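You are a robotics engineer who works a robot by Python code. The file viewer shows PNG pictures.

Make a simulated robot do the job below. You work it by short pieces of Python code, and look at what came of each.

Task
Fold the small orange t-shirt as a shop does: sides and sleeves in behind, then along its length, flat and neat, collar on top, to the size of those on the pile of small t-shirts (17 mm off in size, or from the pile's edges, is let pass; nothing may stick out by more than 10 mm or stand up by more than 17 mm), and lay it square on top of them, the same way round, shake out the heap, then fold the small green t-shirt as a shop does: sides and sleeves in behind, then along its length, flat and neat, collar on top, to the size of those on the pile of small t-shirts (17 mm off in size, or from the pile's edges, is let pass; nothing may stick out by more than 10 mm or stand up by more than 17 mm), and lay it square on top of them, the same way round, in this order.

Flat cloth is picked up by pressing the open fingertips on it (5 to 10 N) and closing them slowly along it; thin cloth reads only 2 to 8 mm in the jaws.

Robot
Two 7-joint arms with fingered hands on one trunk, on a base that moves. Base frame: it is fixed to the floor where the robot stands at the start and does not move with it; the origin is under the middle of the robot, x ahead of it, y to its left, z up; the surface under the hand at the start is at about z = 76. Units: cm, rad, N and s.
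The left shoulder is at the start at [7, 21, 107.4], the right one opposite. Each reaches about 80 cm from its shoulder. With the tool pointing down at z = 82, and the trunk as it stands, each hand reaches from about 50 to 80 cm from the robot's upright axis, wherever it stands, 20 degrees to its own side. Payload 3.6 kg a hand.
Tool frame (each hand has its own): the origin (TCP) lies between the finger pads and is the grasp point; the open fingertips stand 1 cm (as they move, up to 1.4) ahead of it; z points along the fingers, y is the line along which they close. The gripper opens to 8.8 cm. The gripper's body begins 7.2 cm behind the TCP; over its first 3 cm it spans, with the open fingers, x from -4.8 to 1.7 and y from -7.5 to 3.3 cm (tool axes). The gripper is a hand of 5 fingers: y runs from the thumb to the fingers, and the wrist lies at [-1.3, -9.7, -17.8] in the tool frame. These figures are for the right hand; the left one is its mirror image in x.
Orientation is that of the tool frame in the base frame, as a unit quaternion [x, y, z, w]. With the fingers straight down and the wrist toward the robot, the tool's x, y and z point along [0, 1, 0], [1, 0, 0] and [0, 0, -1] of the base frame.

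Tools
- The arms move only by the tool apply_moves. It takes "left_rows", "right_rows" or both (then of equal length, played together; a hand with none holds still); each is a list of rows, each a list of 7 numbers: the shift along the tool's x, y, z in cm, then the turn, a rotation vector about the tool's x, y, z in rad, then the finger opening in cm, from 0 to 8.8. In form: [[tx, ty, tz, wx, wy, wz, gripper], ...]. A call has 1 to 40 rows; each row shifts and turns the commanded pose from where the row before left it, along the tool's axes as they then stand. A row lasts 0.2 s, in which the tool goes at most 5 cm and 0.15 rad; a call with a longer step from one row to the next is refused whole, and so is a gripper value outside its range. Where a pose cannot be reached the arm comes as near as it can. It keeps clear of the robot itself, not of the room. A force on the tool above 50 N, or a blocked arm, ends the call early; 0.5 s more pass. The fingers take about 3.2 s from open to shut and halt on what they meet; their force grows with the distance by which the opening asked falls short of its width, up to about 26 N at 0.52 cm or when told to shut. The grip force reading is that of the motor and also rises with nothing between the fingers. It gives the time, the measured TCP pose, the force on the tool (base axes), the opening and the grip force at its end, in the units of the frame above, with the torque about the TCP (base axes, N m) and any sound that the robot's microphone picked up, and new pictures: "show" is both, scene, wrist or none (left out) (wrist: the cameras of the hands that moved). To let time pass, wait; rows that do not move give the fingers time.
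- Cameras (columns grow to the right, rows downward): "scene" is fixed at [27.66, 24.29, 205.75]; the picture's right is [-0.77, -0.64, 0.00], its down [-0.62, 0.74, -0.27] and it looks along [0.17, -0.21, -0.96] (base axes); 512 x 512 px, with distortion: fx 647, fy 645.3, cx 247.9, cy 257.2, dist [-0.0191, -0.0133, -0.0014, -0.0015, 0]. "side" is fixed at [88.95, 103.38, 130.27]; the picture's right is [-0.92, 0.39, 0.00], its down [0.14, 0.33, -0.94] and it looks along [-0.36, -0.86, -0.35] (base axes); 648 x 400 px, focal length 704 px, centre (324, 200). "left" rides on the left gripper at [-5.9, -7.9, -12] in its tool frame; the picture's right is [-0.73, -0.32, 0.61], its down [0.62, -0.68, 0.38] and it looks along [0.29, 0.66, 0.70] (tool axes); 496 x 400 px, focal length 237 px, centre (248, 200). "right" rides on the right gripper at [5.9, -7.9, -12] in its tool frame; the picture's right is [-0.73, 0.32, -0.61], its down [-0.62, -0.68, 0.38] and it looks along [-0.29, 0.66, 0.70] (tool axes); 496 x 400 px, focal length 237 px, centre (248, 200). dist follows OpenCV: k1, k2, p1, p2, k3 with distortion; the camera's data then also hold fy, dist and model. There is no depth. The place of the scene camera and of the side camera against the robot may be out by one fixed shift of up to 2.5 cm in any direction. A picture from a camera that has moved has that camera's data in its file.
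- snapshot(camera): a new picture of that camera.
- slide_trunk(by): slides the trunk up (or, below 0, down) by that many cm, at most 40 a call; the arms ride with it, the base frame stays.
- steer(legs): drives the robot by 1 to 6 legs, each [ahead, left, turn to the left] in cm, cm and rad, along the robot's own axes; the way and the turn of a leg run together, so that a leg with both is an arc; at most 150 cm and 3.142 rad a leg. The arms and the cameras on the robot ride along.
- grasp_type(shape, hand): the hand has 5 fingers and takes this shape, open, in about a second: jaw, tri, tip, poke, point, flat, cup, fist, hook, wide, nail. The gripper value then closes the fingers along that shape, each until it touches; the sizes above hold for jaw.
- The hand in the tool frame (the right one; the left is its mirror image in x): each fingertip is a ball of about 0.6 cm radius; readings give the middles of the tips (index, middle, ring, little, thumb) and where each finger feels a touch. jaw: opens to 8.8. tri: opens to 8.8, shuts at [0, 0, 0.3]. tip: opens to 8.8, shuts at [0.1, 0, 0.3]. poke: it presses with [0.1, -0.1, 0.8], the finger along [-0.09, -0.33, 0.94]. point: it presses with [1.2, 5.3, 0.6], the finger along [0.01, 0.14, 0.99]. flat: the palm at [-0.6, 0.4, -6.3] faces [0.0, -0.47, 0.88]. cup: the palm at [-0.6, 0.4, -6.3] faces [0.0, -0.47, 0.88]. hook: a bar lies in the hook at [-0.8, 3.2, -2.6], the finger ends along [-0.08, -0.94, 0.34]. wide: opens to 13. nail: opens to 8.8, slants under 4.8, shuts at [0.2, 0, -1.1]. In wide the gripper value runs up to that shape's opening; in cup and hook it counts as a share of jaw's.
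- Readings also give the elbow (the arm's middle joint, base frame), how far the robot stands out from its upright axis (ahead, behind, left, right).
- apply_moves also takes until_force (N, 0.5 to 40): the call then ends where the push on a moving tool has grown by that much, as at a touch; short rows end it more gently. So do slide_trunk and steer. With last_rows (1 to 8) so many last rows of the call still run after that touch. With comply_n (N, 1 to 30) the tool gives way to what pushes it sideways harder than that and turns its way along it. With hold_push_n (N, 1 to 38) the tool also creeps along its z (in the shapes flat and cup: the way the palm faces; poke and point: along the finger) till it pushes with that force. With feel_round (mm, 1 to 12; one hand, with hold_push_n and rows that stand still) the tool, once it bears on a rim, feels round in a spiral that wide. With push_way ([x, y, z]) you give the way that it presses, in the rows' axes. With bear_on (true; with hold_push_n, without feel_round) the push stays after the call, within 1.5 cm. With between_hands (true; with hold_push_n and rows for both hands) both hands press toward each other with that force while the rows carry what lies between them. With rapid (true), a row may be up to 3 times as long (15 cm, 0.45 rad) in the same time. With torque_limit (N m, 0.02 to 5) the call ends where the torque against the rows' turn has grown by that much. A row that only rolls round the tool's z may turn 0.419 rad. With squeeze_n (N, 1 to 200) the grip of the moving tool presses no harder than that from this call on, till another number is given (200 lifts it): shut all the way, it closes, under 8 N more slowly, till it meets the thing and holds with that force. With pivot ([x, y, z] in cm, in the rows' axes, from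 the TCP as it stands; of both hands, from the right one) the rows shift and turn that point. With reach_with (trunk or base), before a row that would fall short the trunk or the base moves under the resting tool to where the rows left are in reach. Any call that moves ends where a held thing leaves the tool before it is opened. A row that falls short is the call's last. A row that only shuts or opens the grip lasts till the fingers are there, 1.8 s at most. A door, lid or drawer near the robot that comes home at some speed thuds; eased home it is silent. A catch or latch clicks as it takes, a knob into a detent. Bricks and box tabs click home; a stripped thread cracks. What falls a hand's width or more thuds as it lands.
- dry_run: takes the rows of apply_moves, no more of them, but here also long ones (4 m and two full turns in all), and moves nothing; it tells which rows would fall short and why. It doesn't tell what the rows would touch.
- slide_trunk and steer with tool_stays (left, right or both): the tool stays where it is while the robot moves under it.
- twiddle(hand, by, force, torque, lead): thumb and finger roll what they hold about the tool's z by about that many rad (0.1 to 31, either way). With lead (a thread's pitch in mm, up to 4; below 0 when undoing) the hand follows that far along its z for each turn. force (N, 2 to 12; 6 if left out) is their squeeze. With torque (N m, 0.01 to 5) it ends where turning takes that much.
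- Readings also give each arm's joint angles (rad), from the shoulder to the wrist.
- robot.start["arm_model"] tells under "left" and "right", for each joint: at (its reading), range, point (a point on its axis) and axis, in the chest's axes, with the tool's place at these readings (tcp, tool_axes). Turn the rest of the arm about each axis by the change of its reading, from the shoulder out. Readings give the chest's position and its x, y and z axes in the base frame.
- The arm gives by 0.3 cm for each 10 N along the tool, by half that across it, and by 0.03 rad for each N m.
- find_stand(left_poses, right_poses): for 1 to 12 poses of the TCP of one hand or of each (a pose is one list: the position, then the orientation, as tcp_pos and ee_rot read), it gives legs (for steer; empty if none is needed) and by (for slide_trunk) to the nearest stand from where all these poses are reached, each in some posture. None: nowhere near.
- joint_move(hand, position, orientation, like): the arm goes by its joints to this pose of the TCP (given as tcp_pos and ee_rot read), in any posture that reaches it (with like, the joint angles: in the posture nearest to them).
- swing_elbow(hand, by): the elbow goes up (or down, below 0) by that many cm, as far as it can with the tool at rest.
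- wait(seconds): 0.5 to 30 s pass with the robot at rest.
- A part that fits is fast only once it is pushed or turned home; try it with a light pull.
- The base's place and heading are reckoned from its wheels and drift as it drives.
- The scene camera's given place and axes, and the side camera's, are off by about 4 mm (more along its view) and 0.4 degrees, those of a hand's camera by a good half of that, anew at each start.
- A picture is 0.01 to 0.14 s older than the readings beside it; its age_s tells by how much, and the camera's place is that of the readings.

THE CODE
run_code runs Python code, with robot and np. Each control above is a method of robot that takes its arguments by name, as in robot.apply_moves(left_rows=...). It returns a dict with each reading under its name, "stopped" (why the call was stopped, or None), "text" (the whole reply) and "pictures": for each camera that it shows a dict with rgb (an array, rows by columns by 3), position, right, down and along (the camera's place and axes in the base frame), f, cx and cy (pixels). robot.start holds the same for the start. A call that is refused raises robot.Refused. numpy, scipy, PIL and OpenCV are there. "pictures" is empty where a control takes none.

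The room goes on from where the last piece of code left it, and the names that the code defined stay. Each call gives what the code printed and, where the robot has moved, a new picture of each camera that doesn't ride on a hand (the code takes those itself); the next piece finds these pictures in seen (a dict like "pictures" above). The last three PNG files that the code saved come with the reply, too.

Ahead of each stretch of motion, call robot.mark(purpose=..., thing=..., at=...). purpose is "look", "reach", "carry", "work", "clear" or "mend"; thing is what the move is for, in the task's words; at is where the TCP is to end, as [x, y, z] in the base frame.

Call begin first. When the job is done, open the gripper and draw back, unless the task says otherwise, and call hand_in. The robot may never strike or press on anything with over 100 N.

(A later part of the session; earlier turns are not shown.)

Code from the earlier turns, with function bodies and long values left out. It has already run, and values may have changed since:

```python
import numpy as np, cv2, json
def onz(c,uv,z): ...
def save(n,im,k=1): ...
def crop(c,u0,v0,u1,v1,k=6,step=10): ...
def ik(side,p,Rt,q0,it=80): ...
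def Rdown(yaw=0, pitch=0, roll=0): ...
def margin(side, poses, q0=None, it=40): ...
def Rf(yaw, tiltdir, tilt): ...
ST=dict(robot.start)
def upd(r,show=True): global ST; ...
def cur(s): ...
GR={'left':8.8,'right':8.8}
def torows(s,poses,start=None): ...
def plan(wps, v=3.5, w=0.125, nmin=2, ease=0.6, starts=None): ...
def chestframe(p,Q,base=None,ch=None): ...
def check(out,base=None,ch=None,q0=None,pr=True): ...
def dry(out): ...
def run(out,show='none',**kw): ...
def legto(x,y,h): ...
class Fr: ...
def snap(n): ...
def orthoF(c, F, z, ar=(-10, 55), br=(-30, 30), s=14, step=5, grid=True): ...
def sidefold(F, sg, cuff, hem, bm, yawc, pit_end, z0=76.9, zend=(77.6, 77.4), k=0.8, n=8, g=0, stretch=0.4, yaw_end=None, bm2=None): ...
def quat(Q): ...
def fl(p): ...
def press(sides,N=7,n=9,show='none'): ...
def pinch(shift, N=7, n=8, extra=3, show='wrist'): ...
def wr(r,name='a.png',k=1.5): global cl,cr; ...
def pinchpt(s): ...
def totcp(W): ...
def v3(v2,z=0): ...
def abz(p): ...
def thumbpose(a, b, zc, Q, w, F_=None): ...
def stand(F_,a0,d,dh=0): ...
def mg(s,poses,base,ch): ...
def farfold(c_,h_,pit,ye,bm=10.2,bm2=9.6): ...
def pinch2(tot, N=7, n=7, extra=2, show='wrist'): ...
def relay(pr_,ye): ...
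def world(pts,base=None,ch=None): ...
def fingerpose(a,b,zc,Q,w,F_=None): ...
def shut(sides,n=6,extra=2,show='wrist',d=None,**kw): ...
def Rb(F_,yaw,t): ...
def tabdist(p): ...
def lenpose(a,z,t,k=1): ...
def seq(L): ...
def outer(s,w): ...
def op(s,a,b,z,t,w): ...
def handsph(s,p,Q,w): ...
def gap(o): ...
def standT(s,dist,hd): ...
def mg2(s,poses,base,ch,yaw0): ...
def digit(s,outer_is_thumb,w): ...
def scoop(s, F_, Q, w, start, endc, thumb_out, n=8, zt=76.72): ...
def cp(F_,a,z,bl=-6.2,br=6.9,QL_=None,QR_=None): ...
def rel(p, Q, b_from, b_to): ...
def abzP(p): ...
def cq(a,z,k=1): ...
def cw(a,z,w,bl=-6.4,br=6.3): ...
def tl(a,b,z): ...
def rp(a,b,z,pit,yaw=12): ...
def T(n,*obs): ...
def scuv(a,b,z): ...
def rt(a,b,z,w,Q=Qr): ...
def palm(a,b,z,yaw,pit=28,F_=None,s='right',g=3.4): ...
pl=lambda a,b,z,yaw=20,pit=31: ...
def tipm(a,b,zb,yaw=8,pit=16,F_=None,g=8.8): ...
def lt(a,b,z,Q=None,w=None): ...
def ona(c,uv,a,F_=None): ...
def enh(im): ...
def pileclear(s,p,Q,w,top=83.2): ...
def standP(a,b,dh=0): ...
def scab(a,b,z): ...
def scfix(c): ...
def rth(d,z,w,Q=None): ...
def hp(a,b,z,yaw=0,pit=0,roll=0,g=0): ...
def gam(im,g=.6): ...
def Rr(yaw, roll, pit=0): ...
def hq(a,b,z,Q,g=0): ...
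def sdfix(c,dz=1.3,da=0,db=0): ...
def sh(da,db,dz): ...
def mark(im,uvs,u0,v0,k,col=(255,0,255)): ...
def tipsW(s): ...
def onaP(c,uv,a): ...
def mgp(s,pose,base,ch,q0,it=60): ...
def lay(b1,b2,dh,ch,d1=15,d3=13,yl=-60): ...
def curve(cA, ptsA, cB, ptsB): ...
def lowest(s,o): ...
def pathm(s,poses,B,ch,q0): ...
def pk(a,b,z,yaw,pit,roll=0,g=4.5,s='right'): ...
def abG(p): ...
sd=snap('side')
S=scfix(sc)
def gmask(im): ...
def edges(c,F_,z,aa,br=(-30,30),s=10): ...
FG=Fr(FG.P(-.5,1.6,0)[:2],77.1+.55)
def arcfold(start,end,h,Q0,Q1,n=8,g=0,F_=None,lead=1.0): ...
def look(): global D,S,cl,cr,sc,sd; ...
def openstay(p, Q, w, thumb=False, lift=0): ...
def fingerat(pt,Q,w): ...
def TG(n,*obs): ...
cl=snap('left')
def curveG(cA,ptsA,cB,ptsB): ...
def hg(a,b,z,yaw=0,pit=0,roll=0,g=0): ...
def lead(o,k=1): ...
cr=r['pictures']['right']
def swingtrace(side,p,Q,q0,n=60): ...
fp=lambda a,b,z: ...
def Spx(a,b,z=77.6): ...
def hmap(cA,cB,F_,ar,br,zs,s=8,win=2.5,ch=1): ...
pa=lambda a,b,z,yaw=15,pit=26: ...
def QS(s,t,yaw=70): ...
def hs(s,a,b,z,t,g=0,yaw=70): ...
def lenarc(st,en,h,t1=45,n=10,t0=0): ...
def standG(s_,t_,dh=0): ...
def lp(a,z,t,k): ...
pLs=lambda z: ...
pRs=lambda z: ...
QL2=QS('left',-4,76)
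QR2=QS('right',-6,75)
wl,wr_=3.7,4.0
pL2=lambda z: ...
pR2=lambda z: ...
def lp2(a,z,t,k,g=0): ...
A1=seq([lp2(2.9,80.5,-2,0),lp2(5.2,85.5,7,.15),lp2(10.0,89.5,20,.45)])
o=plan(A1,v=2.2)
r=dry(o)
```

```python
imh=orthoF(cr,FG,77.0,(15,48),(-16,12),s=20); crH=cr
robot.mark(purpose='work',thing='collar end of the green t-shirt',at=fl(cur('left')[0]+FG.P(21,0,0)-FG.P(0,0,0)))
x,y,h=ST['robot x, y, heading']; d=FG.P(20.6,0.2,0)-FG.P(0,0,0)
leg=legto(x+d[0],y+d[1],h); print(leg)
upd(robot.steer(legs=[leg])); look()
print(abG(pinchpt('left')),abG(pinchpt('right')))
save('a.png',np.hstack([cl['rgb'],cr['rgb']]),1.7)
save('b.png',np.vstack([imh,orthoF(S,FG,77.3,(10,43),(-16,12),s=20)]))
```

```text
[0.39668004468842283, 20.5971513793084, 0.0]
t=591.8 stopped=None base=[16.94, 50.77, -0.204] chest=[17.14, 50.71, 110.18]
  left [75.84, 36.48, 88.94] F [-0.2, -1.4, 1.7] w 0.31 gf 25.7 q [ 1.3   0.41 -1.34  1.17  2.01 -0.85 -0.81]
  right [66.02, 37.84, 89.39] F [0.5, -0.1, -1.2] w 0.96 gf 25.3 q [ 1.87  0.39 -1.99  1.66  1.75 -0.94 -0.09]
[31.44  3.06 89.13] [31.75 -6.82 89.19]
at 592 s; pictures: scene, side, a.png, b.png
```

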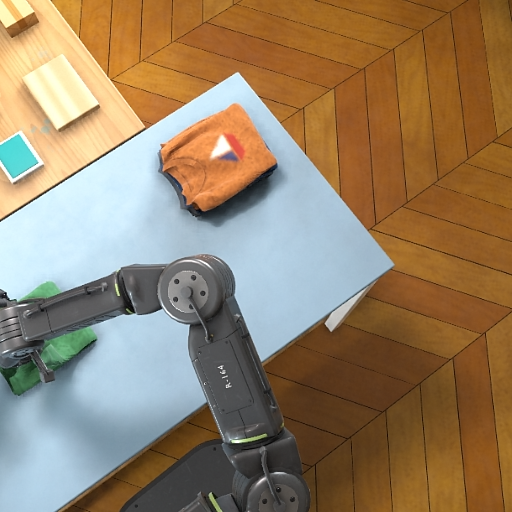

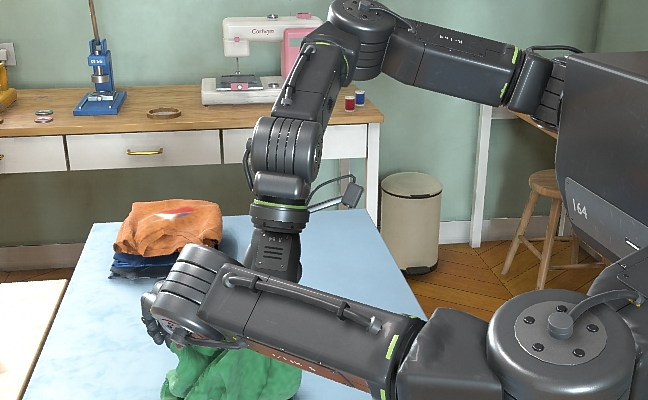

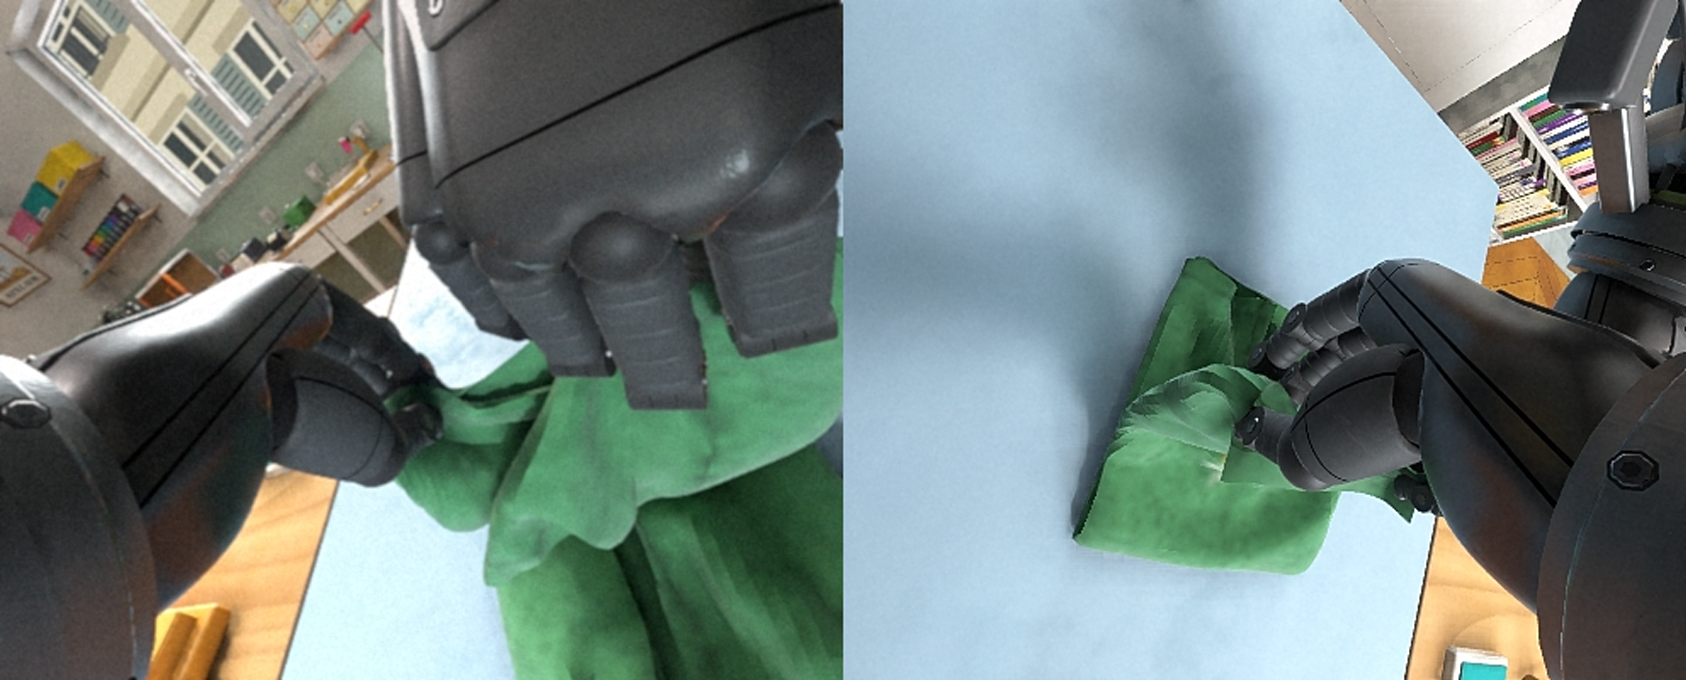

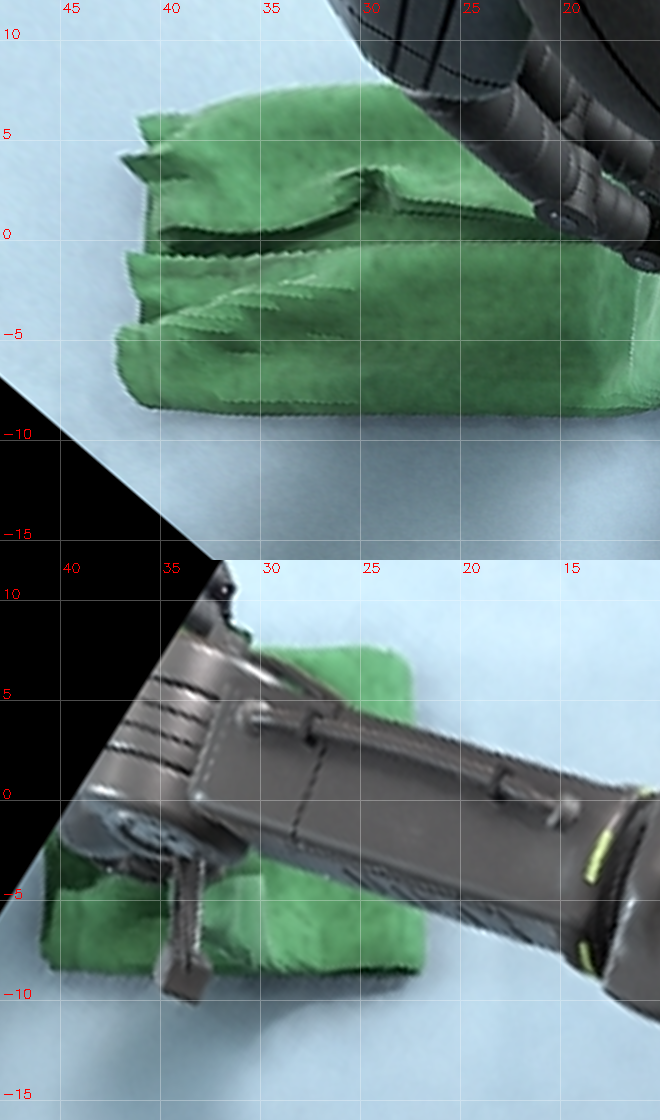

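```python
def lp3(a,z,t,b=4.1,da=-.6,g=0,yl=70,yr=70):
    return {'left':hs('left',a,b,z,t,g,yaw=yl),'right':hs('right',a+da,b-9.92,z,t,g,yaw=yr)}
A2=seq([lp3(34.3,86,30,3.5,0,yl=72,yr=72),lp3(37.0,81.8,42,4.05,-.5)])
o=plan(A2,v=1.8); print(gap(o).round(1),lowest('left',o),lowest('right',o)); r=dry(o)
robot.mark(purpose='work',thing='collar end of the green t-shirt',at=fl(A2['left'][-1][0]))
if 'short' not in r['text'][:80]:
    run(o); look()
    save('a.png',np.hstack([cl['rgb'],cr['rgb']]),1.7)
    save('b.png',np.vstack([orthoF(c,FG,77.8,(15,48),(-14,12),s=20) for c in (S,cr)]))
```

```text
[2.8 2.8 2.8 2.9 2.9 3.  3.  3. ] 79.90460329510987 80.63694296195928
every row is in reach
left fingertips at the last pose, as now bent (base frame): [[77.6, 40.4, 81.9], [79.0, 40.8, 81.5], [80.3, 41.2, 81.1], [81.6, 41.9, 81.7], [78.0, 41.4, 81.5]]
right fingertips at the last pose, as now bent (base frame): [[67.8, 43.1, 81.1], [69.2, 42.5, 81.3], [70.3, 41.7, 82.0], [71.6, 41.9, 83.2], [67.7, 42.2, 82.3]]
t=595.0 stopped=None base=[16.94, 50.78, -0.205] chest=[17.13, 50.72, 110.21]
  left [77.94, 41.39, 81.43] F [-0.8, -1.4, 3.3] w 0.29 gf 25.7 q [ 0.95  0.37 -0.98  0.85  2.33 -1.   -1.38]
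  right [67.87, 42.25, 82.14] F [1.5, -0.4, -1.9] w 0.62 gf 26.0 q [ 1.72 -0.04 -2.08  1.28  1.64 -1.18  0.03]
at 596 s; pictures: scene, side, a.png, b.png
```

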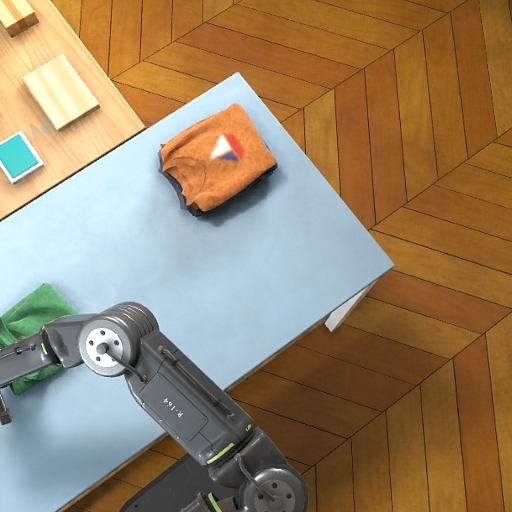

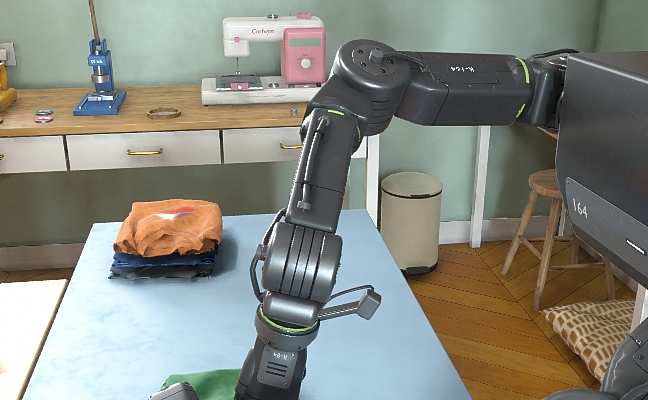

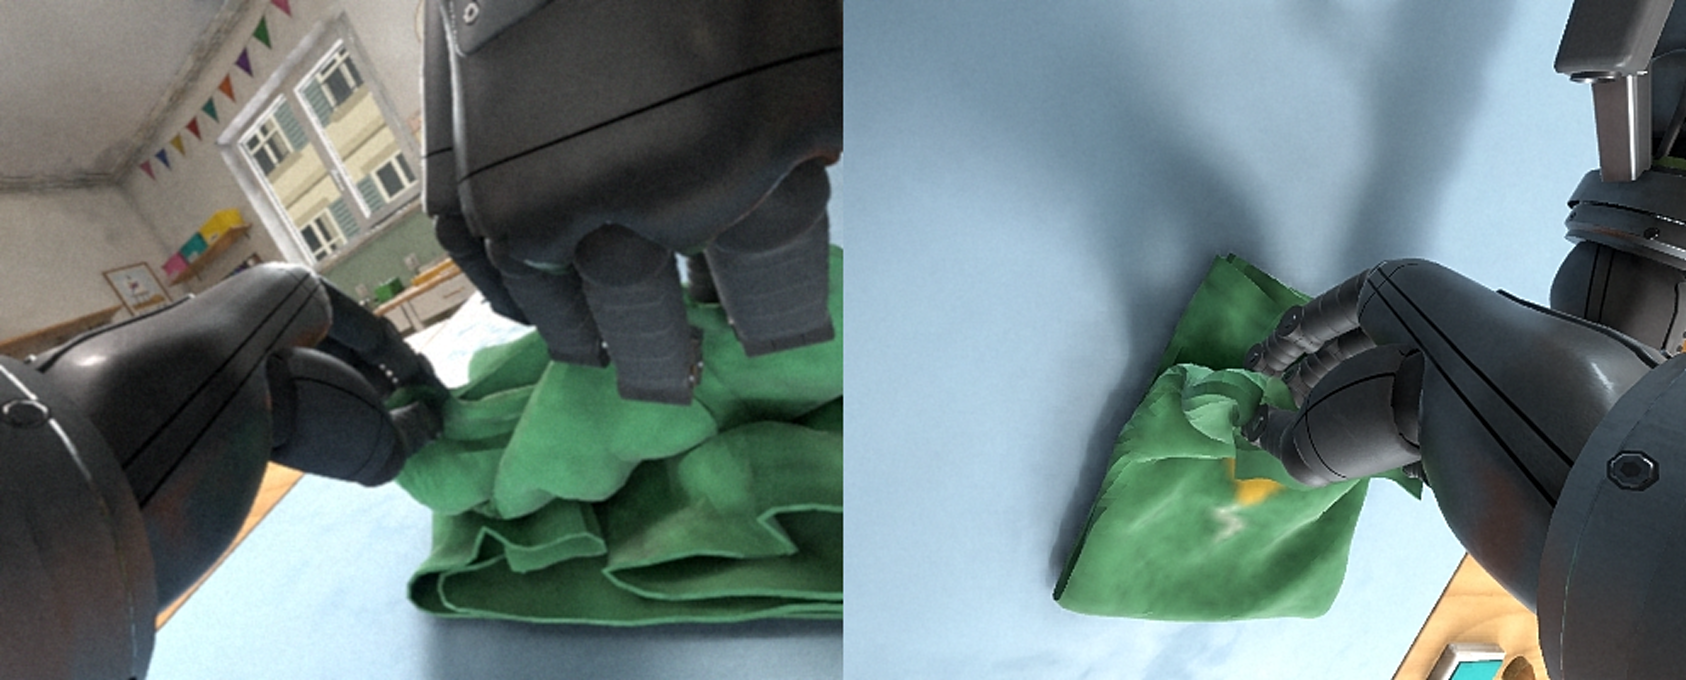

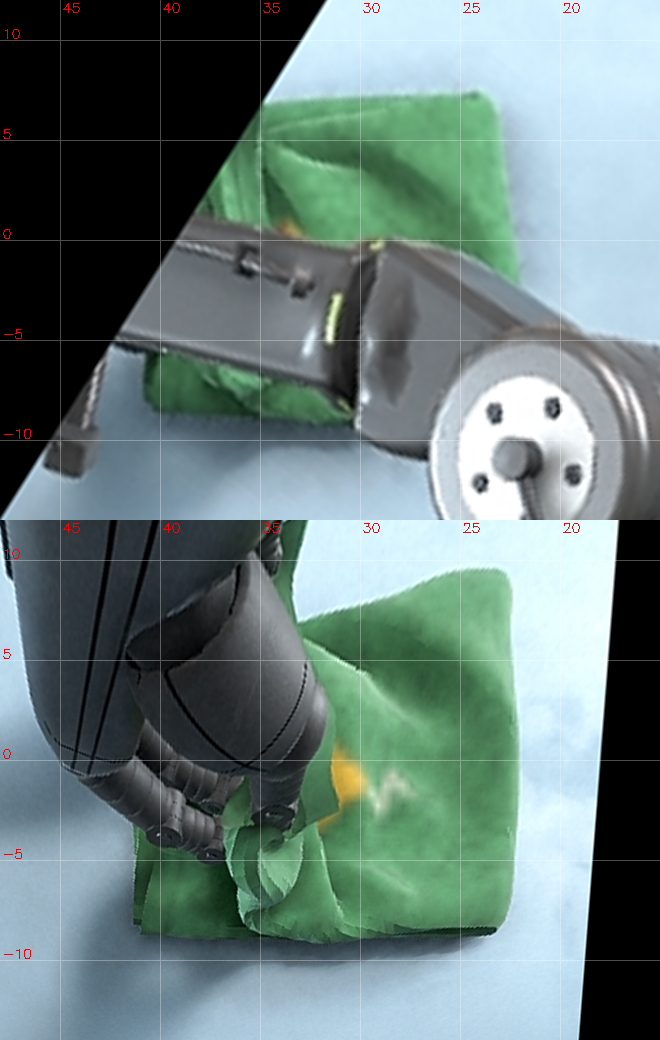

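```python
A3=seq([lp3(38.3,80.1,42,4.1,-.3)])
o=plan(A3,v=1.0); print(lowest('left',o),lowest('right',o)); r=dry(o)
if 'short' not in r['text'][:80]:
    run(o); look()
    print([abG(t).round(1) for t in tipsW('right')]);print([abG(t).round(1) for t in tipsW('left')])
    save('a.png',np.hstack([cl['rgb'],cr['rgb']]),1.7)
    save('b.png',np.vstack([orthoF(c,FG,77.8,(15,48),(-14,12),s=20) for c in (S,cr)]))
```

```text
78.20460329510986 78.93694296195928
every row is in reach
left fingertips at the last pose, as now bent (base frame): [[77.9, 41.8, 80.2], [79.3, 42.2, 79.8], [80.6, 42.7, 79.4], [82.0, 43.3, 79.9], [78.3, 42.8, 79.8]]
right fingertips at the last pose, as now bent (base frame): [[68.0, 44.7, 79.4], [69.8, 43.9, 79.6], [70.7, 43.2, 80.5], [71.9, 43.4, 81.6], [68.4, 43.8, 80.5]]
t=597.7 stopped=None base=[16.94, 50.78, -0.205] chest=[17.12, 50.72, 110.36]
  left [78.23, 42.85, 79.69] F [0.0, -1.8, 3.8] w 0.29 gf 25.9 q [ 0.94  0.35 -0.96  0.76  2.35 -1.06 -1.45]
  right [68.34, 43.8, 80.49] F [1.3, -0.9, -1.3] w 0.49 gf 26.0 q [ 1.58 -0.06 -1.94  1.2   1.47 -1.28  0.02]
[array([38.3, -6.5, 79.4]), array([37.9, -4.7, 79.6]), array([37.3, -3.5, 80.5]), array([37.9, -2.4, 81.6]), array([37.5, -5.9, 80.5])]
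[array([37.7,  3.8, 80.2]), array([38.3,  5.1, 79.8]), array([39. ,  6.2, 79.4]), array([40. ,  7.4, 79.9]), array([38.7,  4. , 79.8])]
at 599 s; pictures: scene, side, a.png, b.png
```

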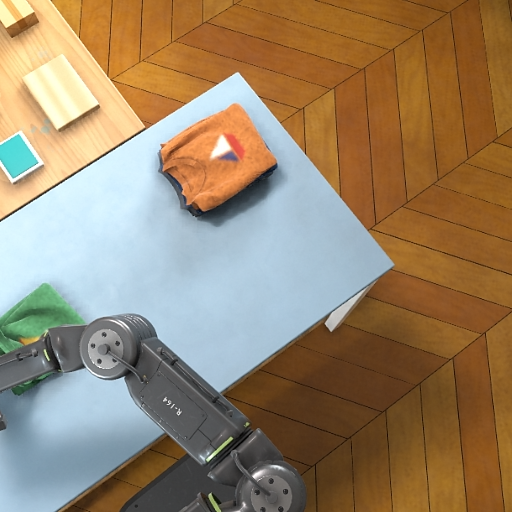

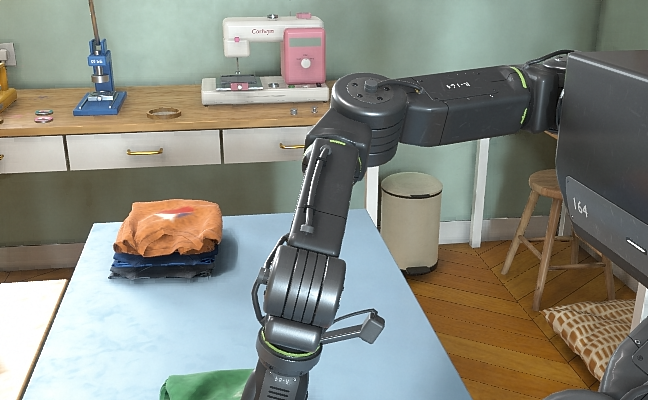

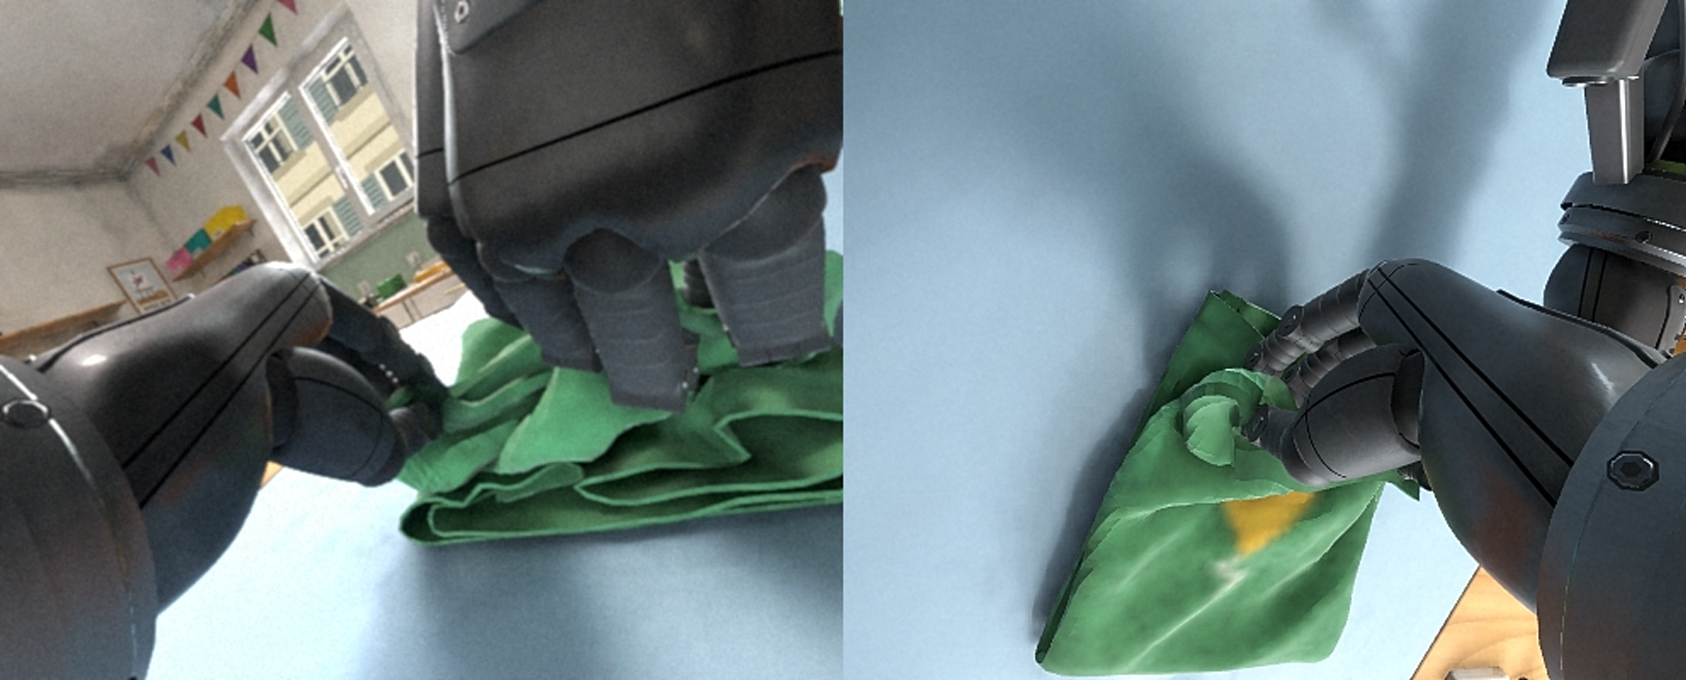

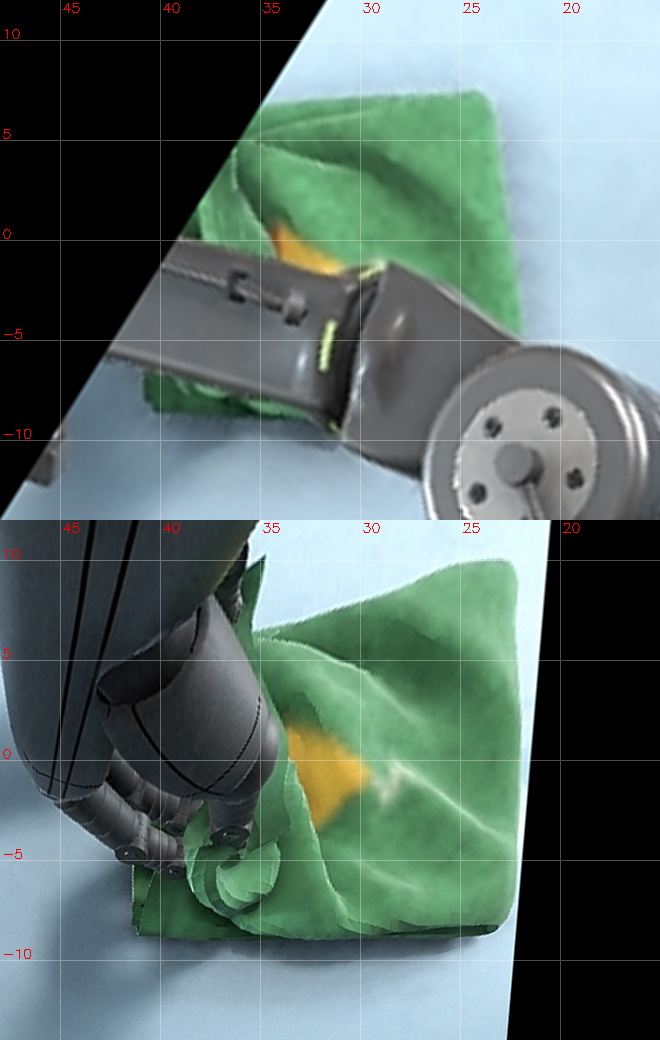

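```python
def inner(s,w): return np.array([0,-(w/2+.6),.25]) if s=='left' else np.array([0,w/2+.6,.33])
def ip(s,a,b,z,t,w,yaw=70): Q=QS(s,t,yaw); return (FG.P(a,b,z)-Q@inner(s,w),Q,w)
W={'left':[hs('left',37.4,3.7,80.0,42),ip('left',38.3,3.5,79.4,40,1.2),ip('left',38.6,3.5,79.2,33,4.5)],
   'right':[hs('right',38.0,-6.0,80.0,42),ip('right',38.5,-5.8,79.4,40,1.4),ip('right',38.9,-5.7,79.2,33,4.5)]}
o=plan(W,v=.8); print(lowest('left',o),lowest('right',o),gap(o).min()); r=dry(o)
robot.mark(purpose='clear',thing='collar end of the green t-shirt',at=fl(W['left'][-1][0]))
if 'short' not in r['text'][:80]:
    run(o); look()
    print([abG(t).round(1) for t in tipsW('right')]);print([abG(t).round(1) for t in tipsW('left')])
    save('a.png',np.hstack([cl['rgb'],cr['rgb']]),1.7)
    save('b.png',np.vstack([orthoF(c,FG,77.8,(15,48),(-14,12),s=20) for c in (S,cr)]))
```

```text
78.10510745280767 78.28116283219535 2.4183088702511166
every row is in reach
left fingertips at the last pose, as now bent (base frame): [[78.0, 39.4, 81.2], [79.5, 39.8, 80.9], [80.8, 40.4, 80.6], [82.1, 41.0, 81.3], [78.5, 40.5, 81.0]]
right fingertips at the last pose, as now bent (base frame): [[67.2, 44.3, 80.0], [69.0, 43.6, 80.1], [69.9, 42.6, 81.0], [71.0, 42.7, 82.1], [67.6, 43.3, 81.0]]
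t=601.5 stopped=None base=[16.95, 50.78, -0.205] chest=[17.13, 50.69, 110.18]
  left [78.41, 40.54, 80.9] F [0.5, -0.9, 2.2] w 4.42 gf 0.1 q [ 1.03  0.37 -1.11  0.87  2.26 -0.93 -1.27]
  right [67.51, 43.27, 80.96] F [0.9, -0.3, -1.3] w 4.39 gf 0.0 q [ 1.58  0.09 -1.87  1.37  1.44 -1.19  0.06]
[array([39. , -6.3, 79.2]), array([38.6, -4.9, 79.4]), array([38.4, -3.6, 79.9]), array([38.8, -2.3, 80.9]), array([34.4, -7.6, 82.2])]
[array([34. ,  5. , 82.2]), array([34.4,  6.4, 81.9]), array([34.9,  7.6, 82. ]), array([35.7,  8.9, 82.6]), array([38.7,  3.5, 79.3])]
at 601 s; pictures: scene, side, a.png, b.png
```

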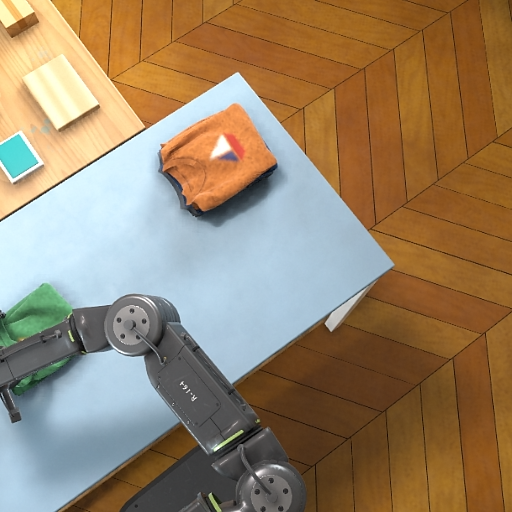

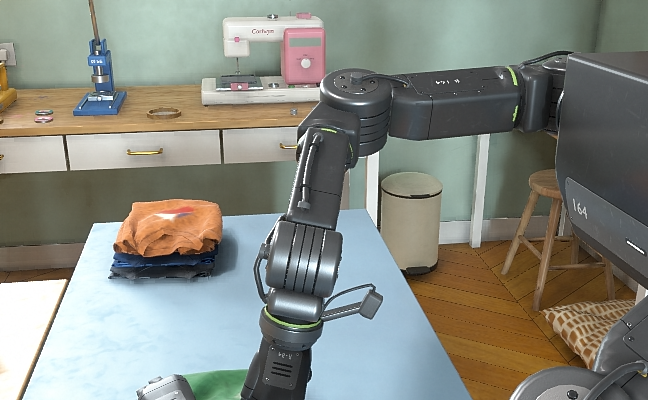

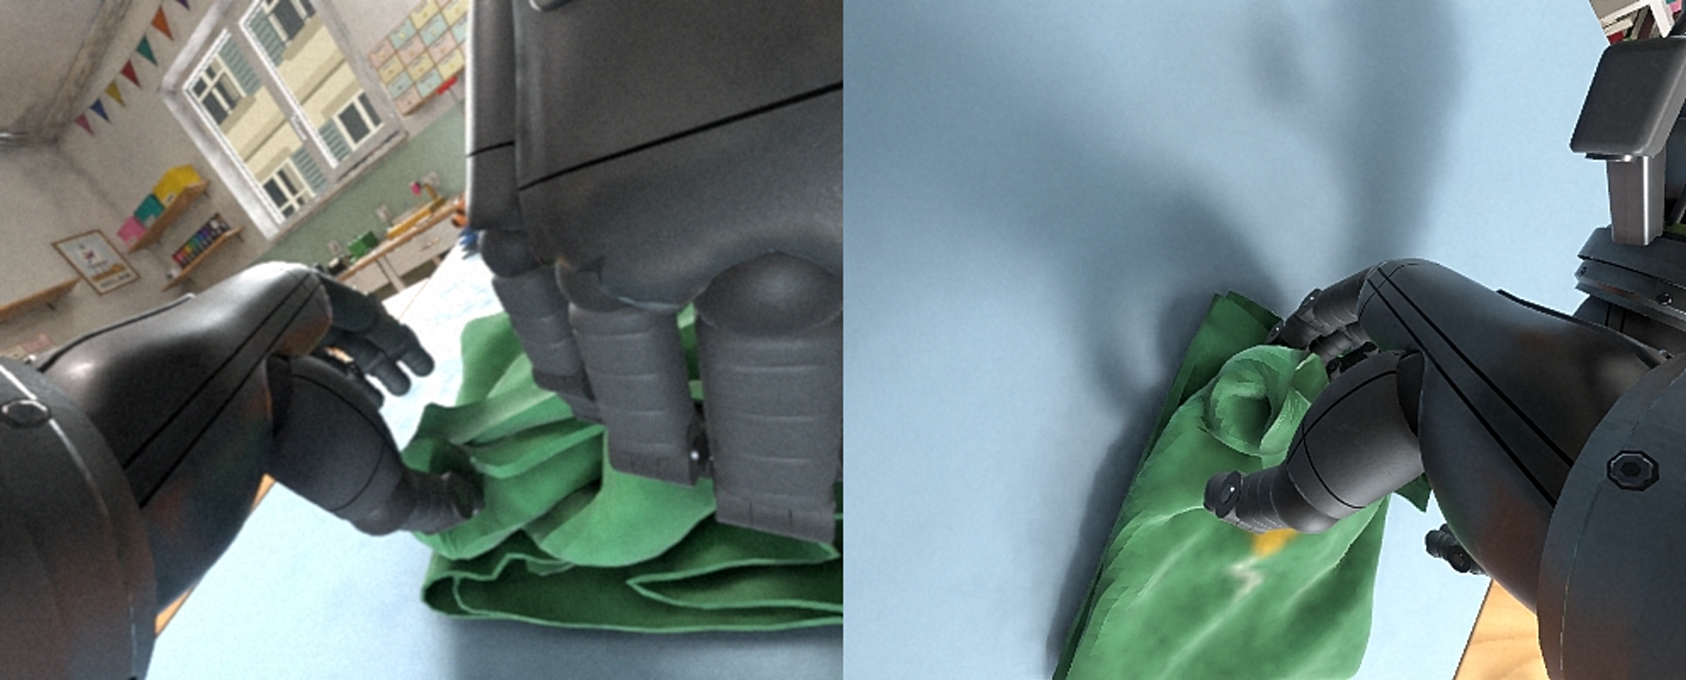

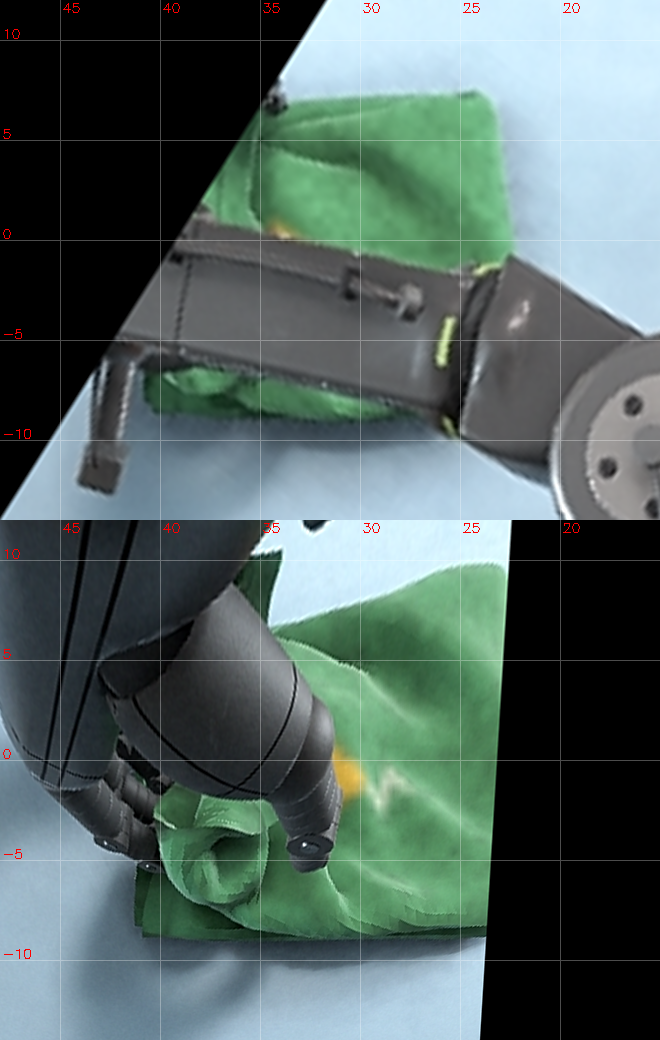

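```python
save('a.png',crop(cr,190,170,370,350,k=6))
save('b.png',crop(cl,220,170,380,350,k=6))
save('c.png',crop(S,0,290,70,400,k=9,step=5))
```

```text
at 601 s; pictures: a.png, b.png, c.png
```

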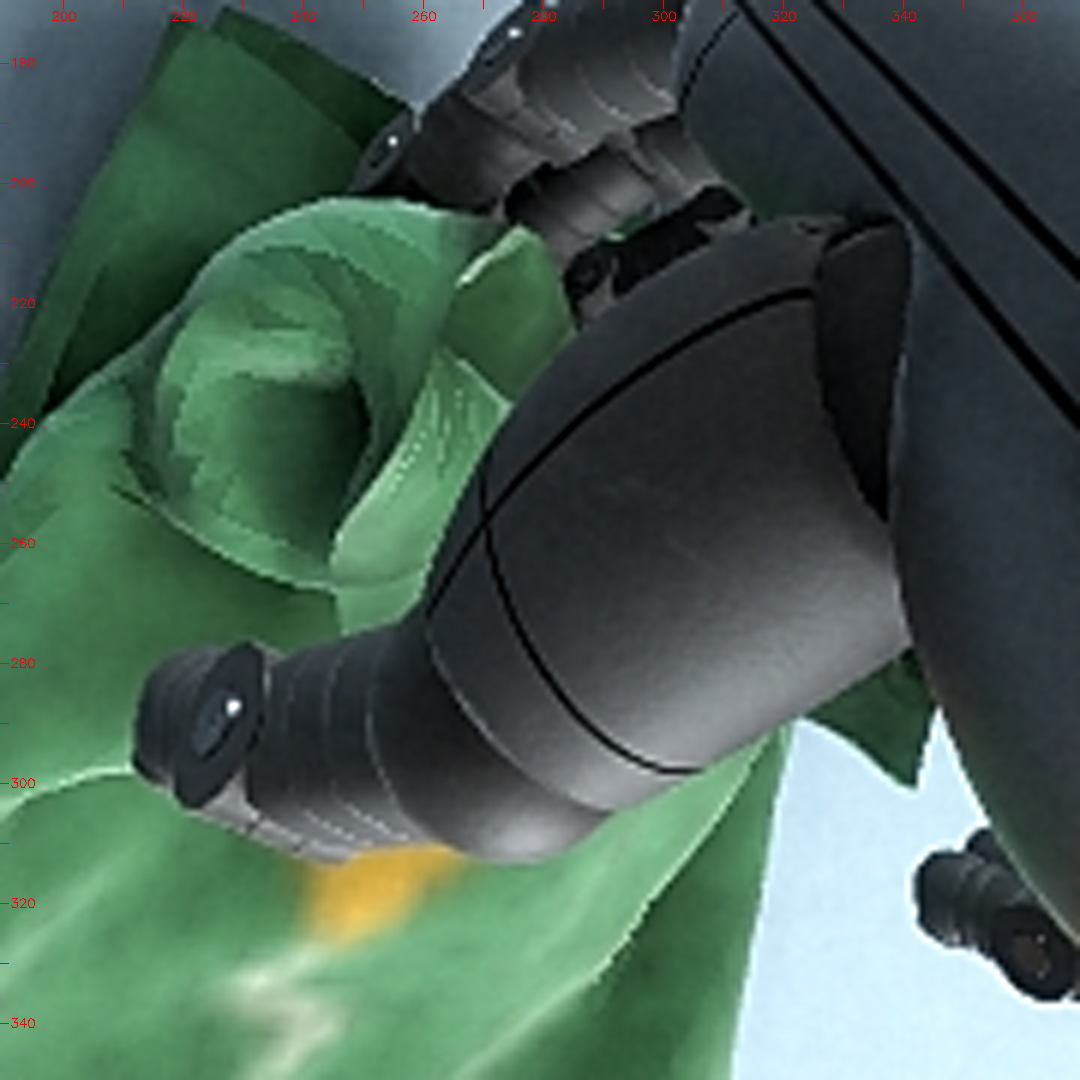

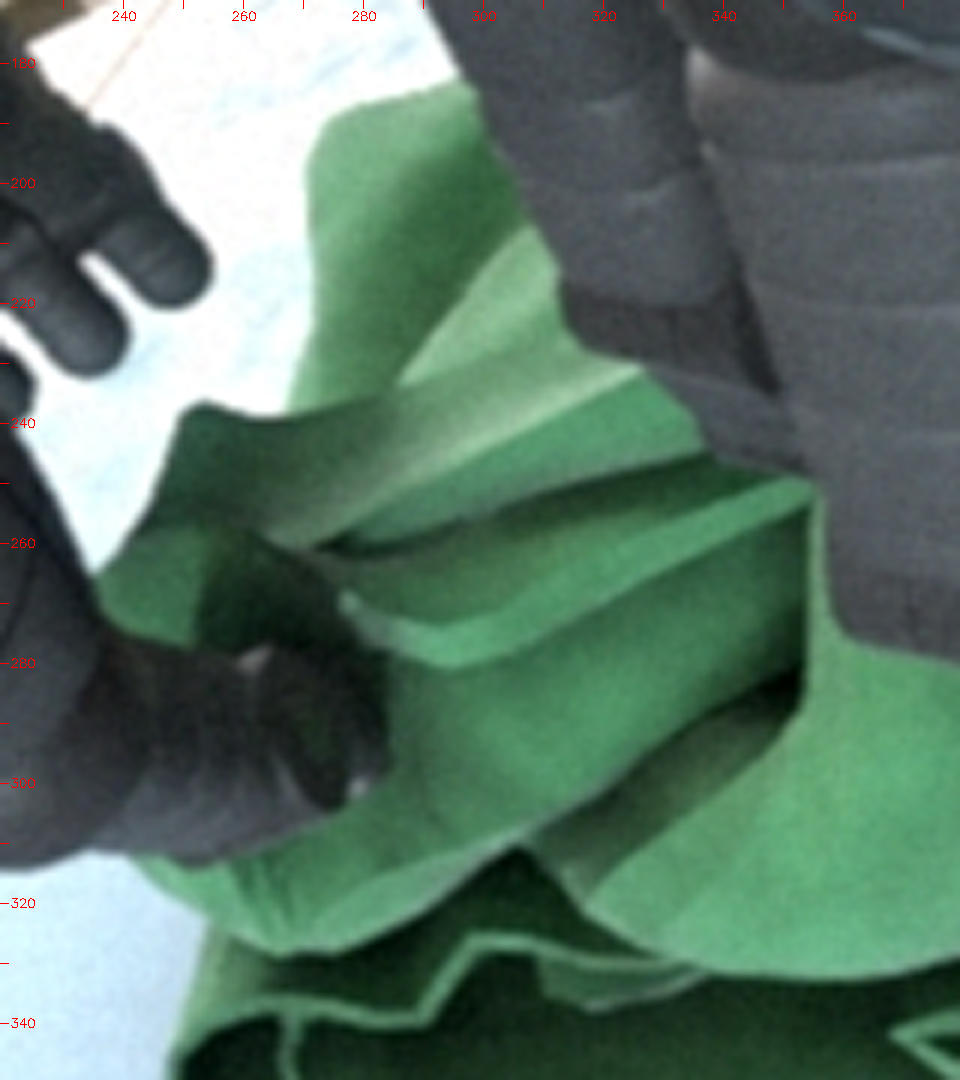

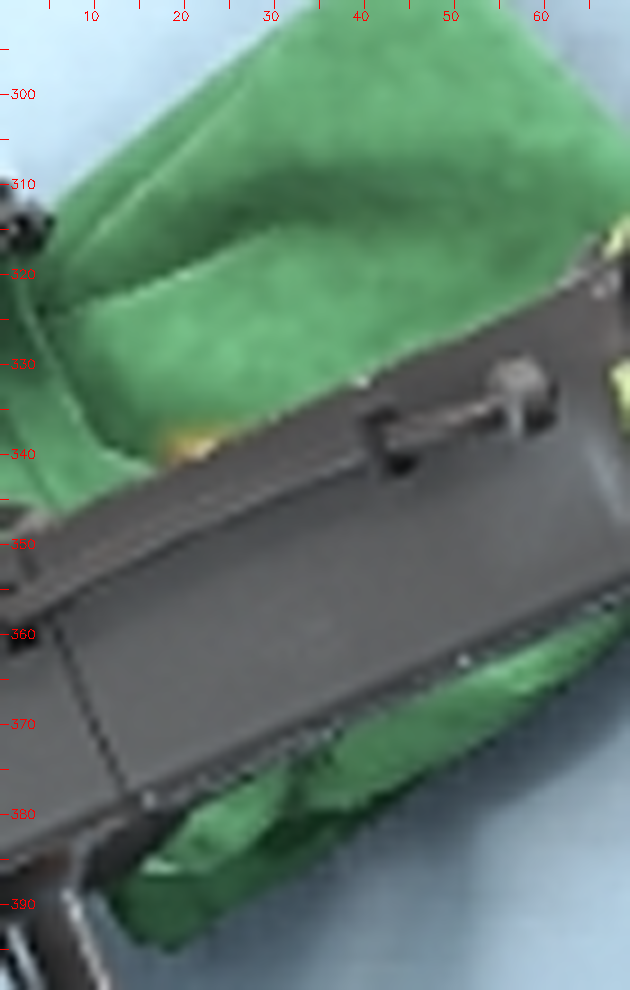

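```python
print(ST['clock'],GR)
TG('far neck',(cr,(342,300)),(cl,(252,237)))
for uv in [(245,267),(245,203),(210,250),(246,274)]:
    print(uv,[abG(onz(cr,uv,z)).round(1).tolist() for z in (79,80,81)])
def outr(s,w): return np.array([0,w/2+.6,.33]) if s=='left' else np.array([0,-(w/2+.6),.25])
def opx(s,a,b,z,t,w,yaw=70): Q=QS(s,t,yaw); return (FG.P(a,b,z)-Q@outr(s,w),Q,w)
for yl,yr in ((85,85),(80,80),(75,75)):
    W={'left':[opx('left',33.6,4.0,81.4,15,6.5,yl),opx('left',33.6,3.2,80.2,2,7.5,yl),opx('left',38,3.0,79.9,0,7.5,yl),opx('left',43,2.8,79.2,0,7.5,yl)],
       'right':[opx('right',33.6,-7,81.4,15,6.5,yr),opx('right',33.4,-6.2,80.2,2,7.5,yr),opx('right',38,-6.0,79.9,0,7.5,yr),opx('right',43,-6.2,79.2,0,7.5,yr)]}
    o=plan(W,v=1.6); print(yl,gap(o).round(1),round(lowest('left',o),1),round(lowest('right',o),1)); dry(o)
```

```text
601.5 {'left': 4.5, 'right': 4.5}
far neck [34.92  5.63 80.73] [0.13 0.13]
(245, 267) [[35.0, -4.3, 79.0], [35.3, -5.0, 80.0], [35.5, -5.7, 81.0]]
(245, 203) [[39.5, -6.5, 79.0], [39.5, -7.0, 80.0], [39.4, -7.6, 81.0]]
(210, 250) [[35.5, -7.6, 79.0], [35.7, -8.1, 80.0], [36.0, -8.6, 81.0]]
(246, 274) [[34.5, -4.0, 79.0], [34.8, -4.7, 80.0], [35.1, -5.4, 81.0]]
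85 [3.  3.2 3.4 3.7 3.4 2.4 1.7 1.5 1.5 1.5 1.4 1.4 1.4 1.5] 78.4 78.3
every row is in reach
left fingertips at the last pose, as now bent (base frame): [[77.7, 48.9, 79.3], [79.1, 48.7, 79.3], [80.5, 48.4, 79.6], [81.7, 48.2, 80.6], [79.0, 54.5, 79.4]]
right fingertips at the last pose, as now bent (base frame): [[71.0, 56.2, 79.2], [72.4, 55.8, 79.2], [73.7, 55.5, 79.5], [75.0, 55.2, 80.5], [69.9, 50.6, 79.2]]
80 [2.9 2.8 2.7 2.5 2.2 1.2 0.7 0.5 0.3 0.3 0.2 0.2 0.2 0.3] 78.4 78.3
every row is in reach
left fingertips at the last pose, as now bent (base frame): [[77.6, 48.8, 79.3], [79.0, 48.8, 79.3], [80.4, 48.6, 79.6], [81.6, 48.5, 80.6], [78.3, 54.5, 79.4]]
right fingertips at the last pose, as now bent (base frame): [[71.7, 56.0, 79.2], [73.0, 55.5, 79.2], [74.3, 55.1, 79.5], [75.5, 54.7, 80.5], [70.0, 50.6, 79.2]]
75 [ 2.7  2.4  2.   1.5  0.9  0.  -0.3 -0.4 -0.6 -0.7 -0.7 -0.7 -0.7 -0.7] 78.4 78.4
every row is in reach
left fingertips at the last pose, as now bent (base frame): [[77.5, 48.8, 79.3], [78.9, 48.9, 79.3], [80.3, 48.8, 79.6], [81.5, 48.8, 80.6], [77.7, 54.5, 79.4]]
right fingertips at the last pose, as now bent (base frame): [[72.2, 55.8, 79.2], [73.5, 55.2, 79.2], [74.8, 54.6, 79.5], [76.0, 54.1, 80.5], [70.1, 50.5, 79.2]]
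at 601 s; pictures: scene, side
```

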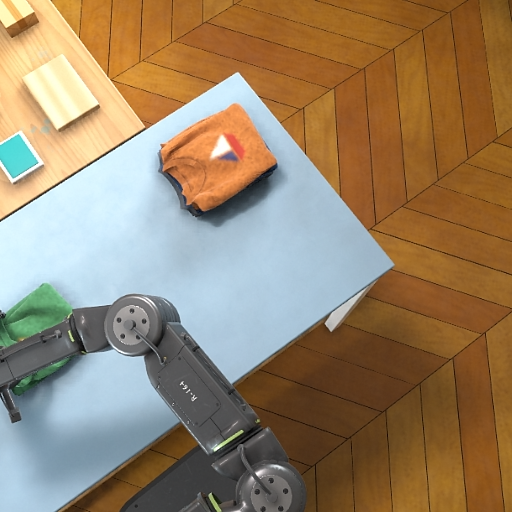

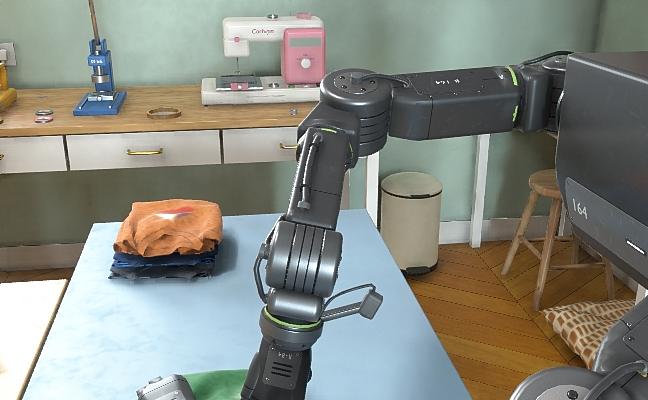

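```python
W={'left':[opx('left',33.3,4.9,81.4,16,6.5,82),opx('left',32.9,4.2,79.7,0,7.8,85)],
   'right':[opx('right',33.3,-6.6,81.4,16,6.5,82),opx('right',32.8,-5.6,79.8,0,7.8,85)]}
o=plan(W,v=1.4); print(gap(o).round(1),round(lowest('left',o),1),round(lowest('right',o),1)); r=dry(o)
robot.mark(purpose='work',thing='collar of the green t-shirt',at=fl(W['left'][-1][0]))
if 'short' not in r['text'][:80]:
    run(o); crP,clP=cr,cl; look()
    print([abG(t).round(1) for t in tipsW('right')]);print([abG(t).round(1) for t in tipsW('left')])
    save('a.png',np.hstack([cl['rgb'],cr['rgb']]),1.7)
```

```text
[3.  3.1 3.2 3.3 3.3 3.1 2.6 2.2] 78.6 78.3
every row is in reach
left fingertips at the last pose, as now bent (base frame): [[77.0, 38.8, 79.7], [78.4, 38.7, 79.7], [79.8, 38.4, 80.0], [81.0, 38.1, 81.0], [78.2, 44.4, 79.8]]
right fingertips at the last pose, as now bent (base frame): [[69.5, 46.3, 79.8], [70.8, 45.8, 79.8], [72.2, 45.5, 80.1], [73.4, 45.2, 81.1], [68.3, 40.7, 79.7]]
t=604.4 stopped=None base=[16.94, 50.78, -0.205] chest=[17.13, 50.64, 110.08]
  left [77.87, 41.54, 80.04] F [0.8, 0.2, -0.4] w 7.85 gf 0.0 q [ 1.29  0.28 -1.41  0.87  1.87 -1.09 -1.07]
  right [69.06, 43.42, 80.02] F [0.2, 0.5, 0.6] w 7.83 gf 0.1 q [ 1.34  0.38 -1.62  1.4   1.72 -0.83 -0.58]
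[array([41.8, -5.3, 79.7]), array([41.7, -3.9, 79.8]), array([41.5, -2.5, 79.9]), array([41.5, -1.2, 81.5]), array([32.9, -5.7, 79.7])]
[array([32.9,  3.7, 79.8]), array([33. ,  5.2, 79.7]), array([33.1,  6.5, 79.9]), array([33.5,  7.8, 81.3]), array([41.9,  3.3, 79.8])]
at 605 s; pictures: scene, side, a.png
```

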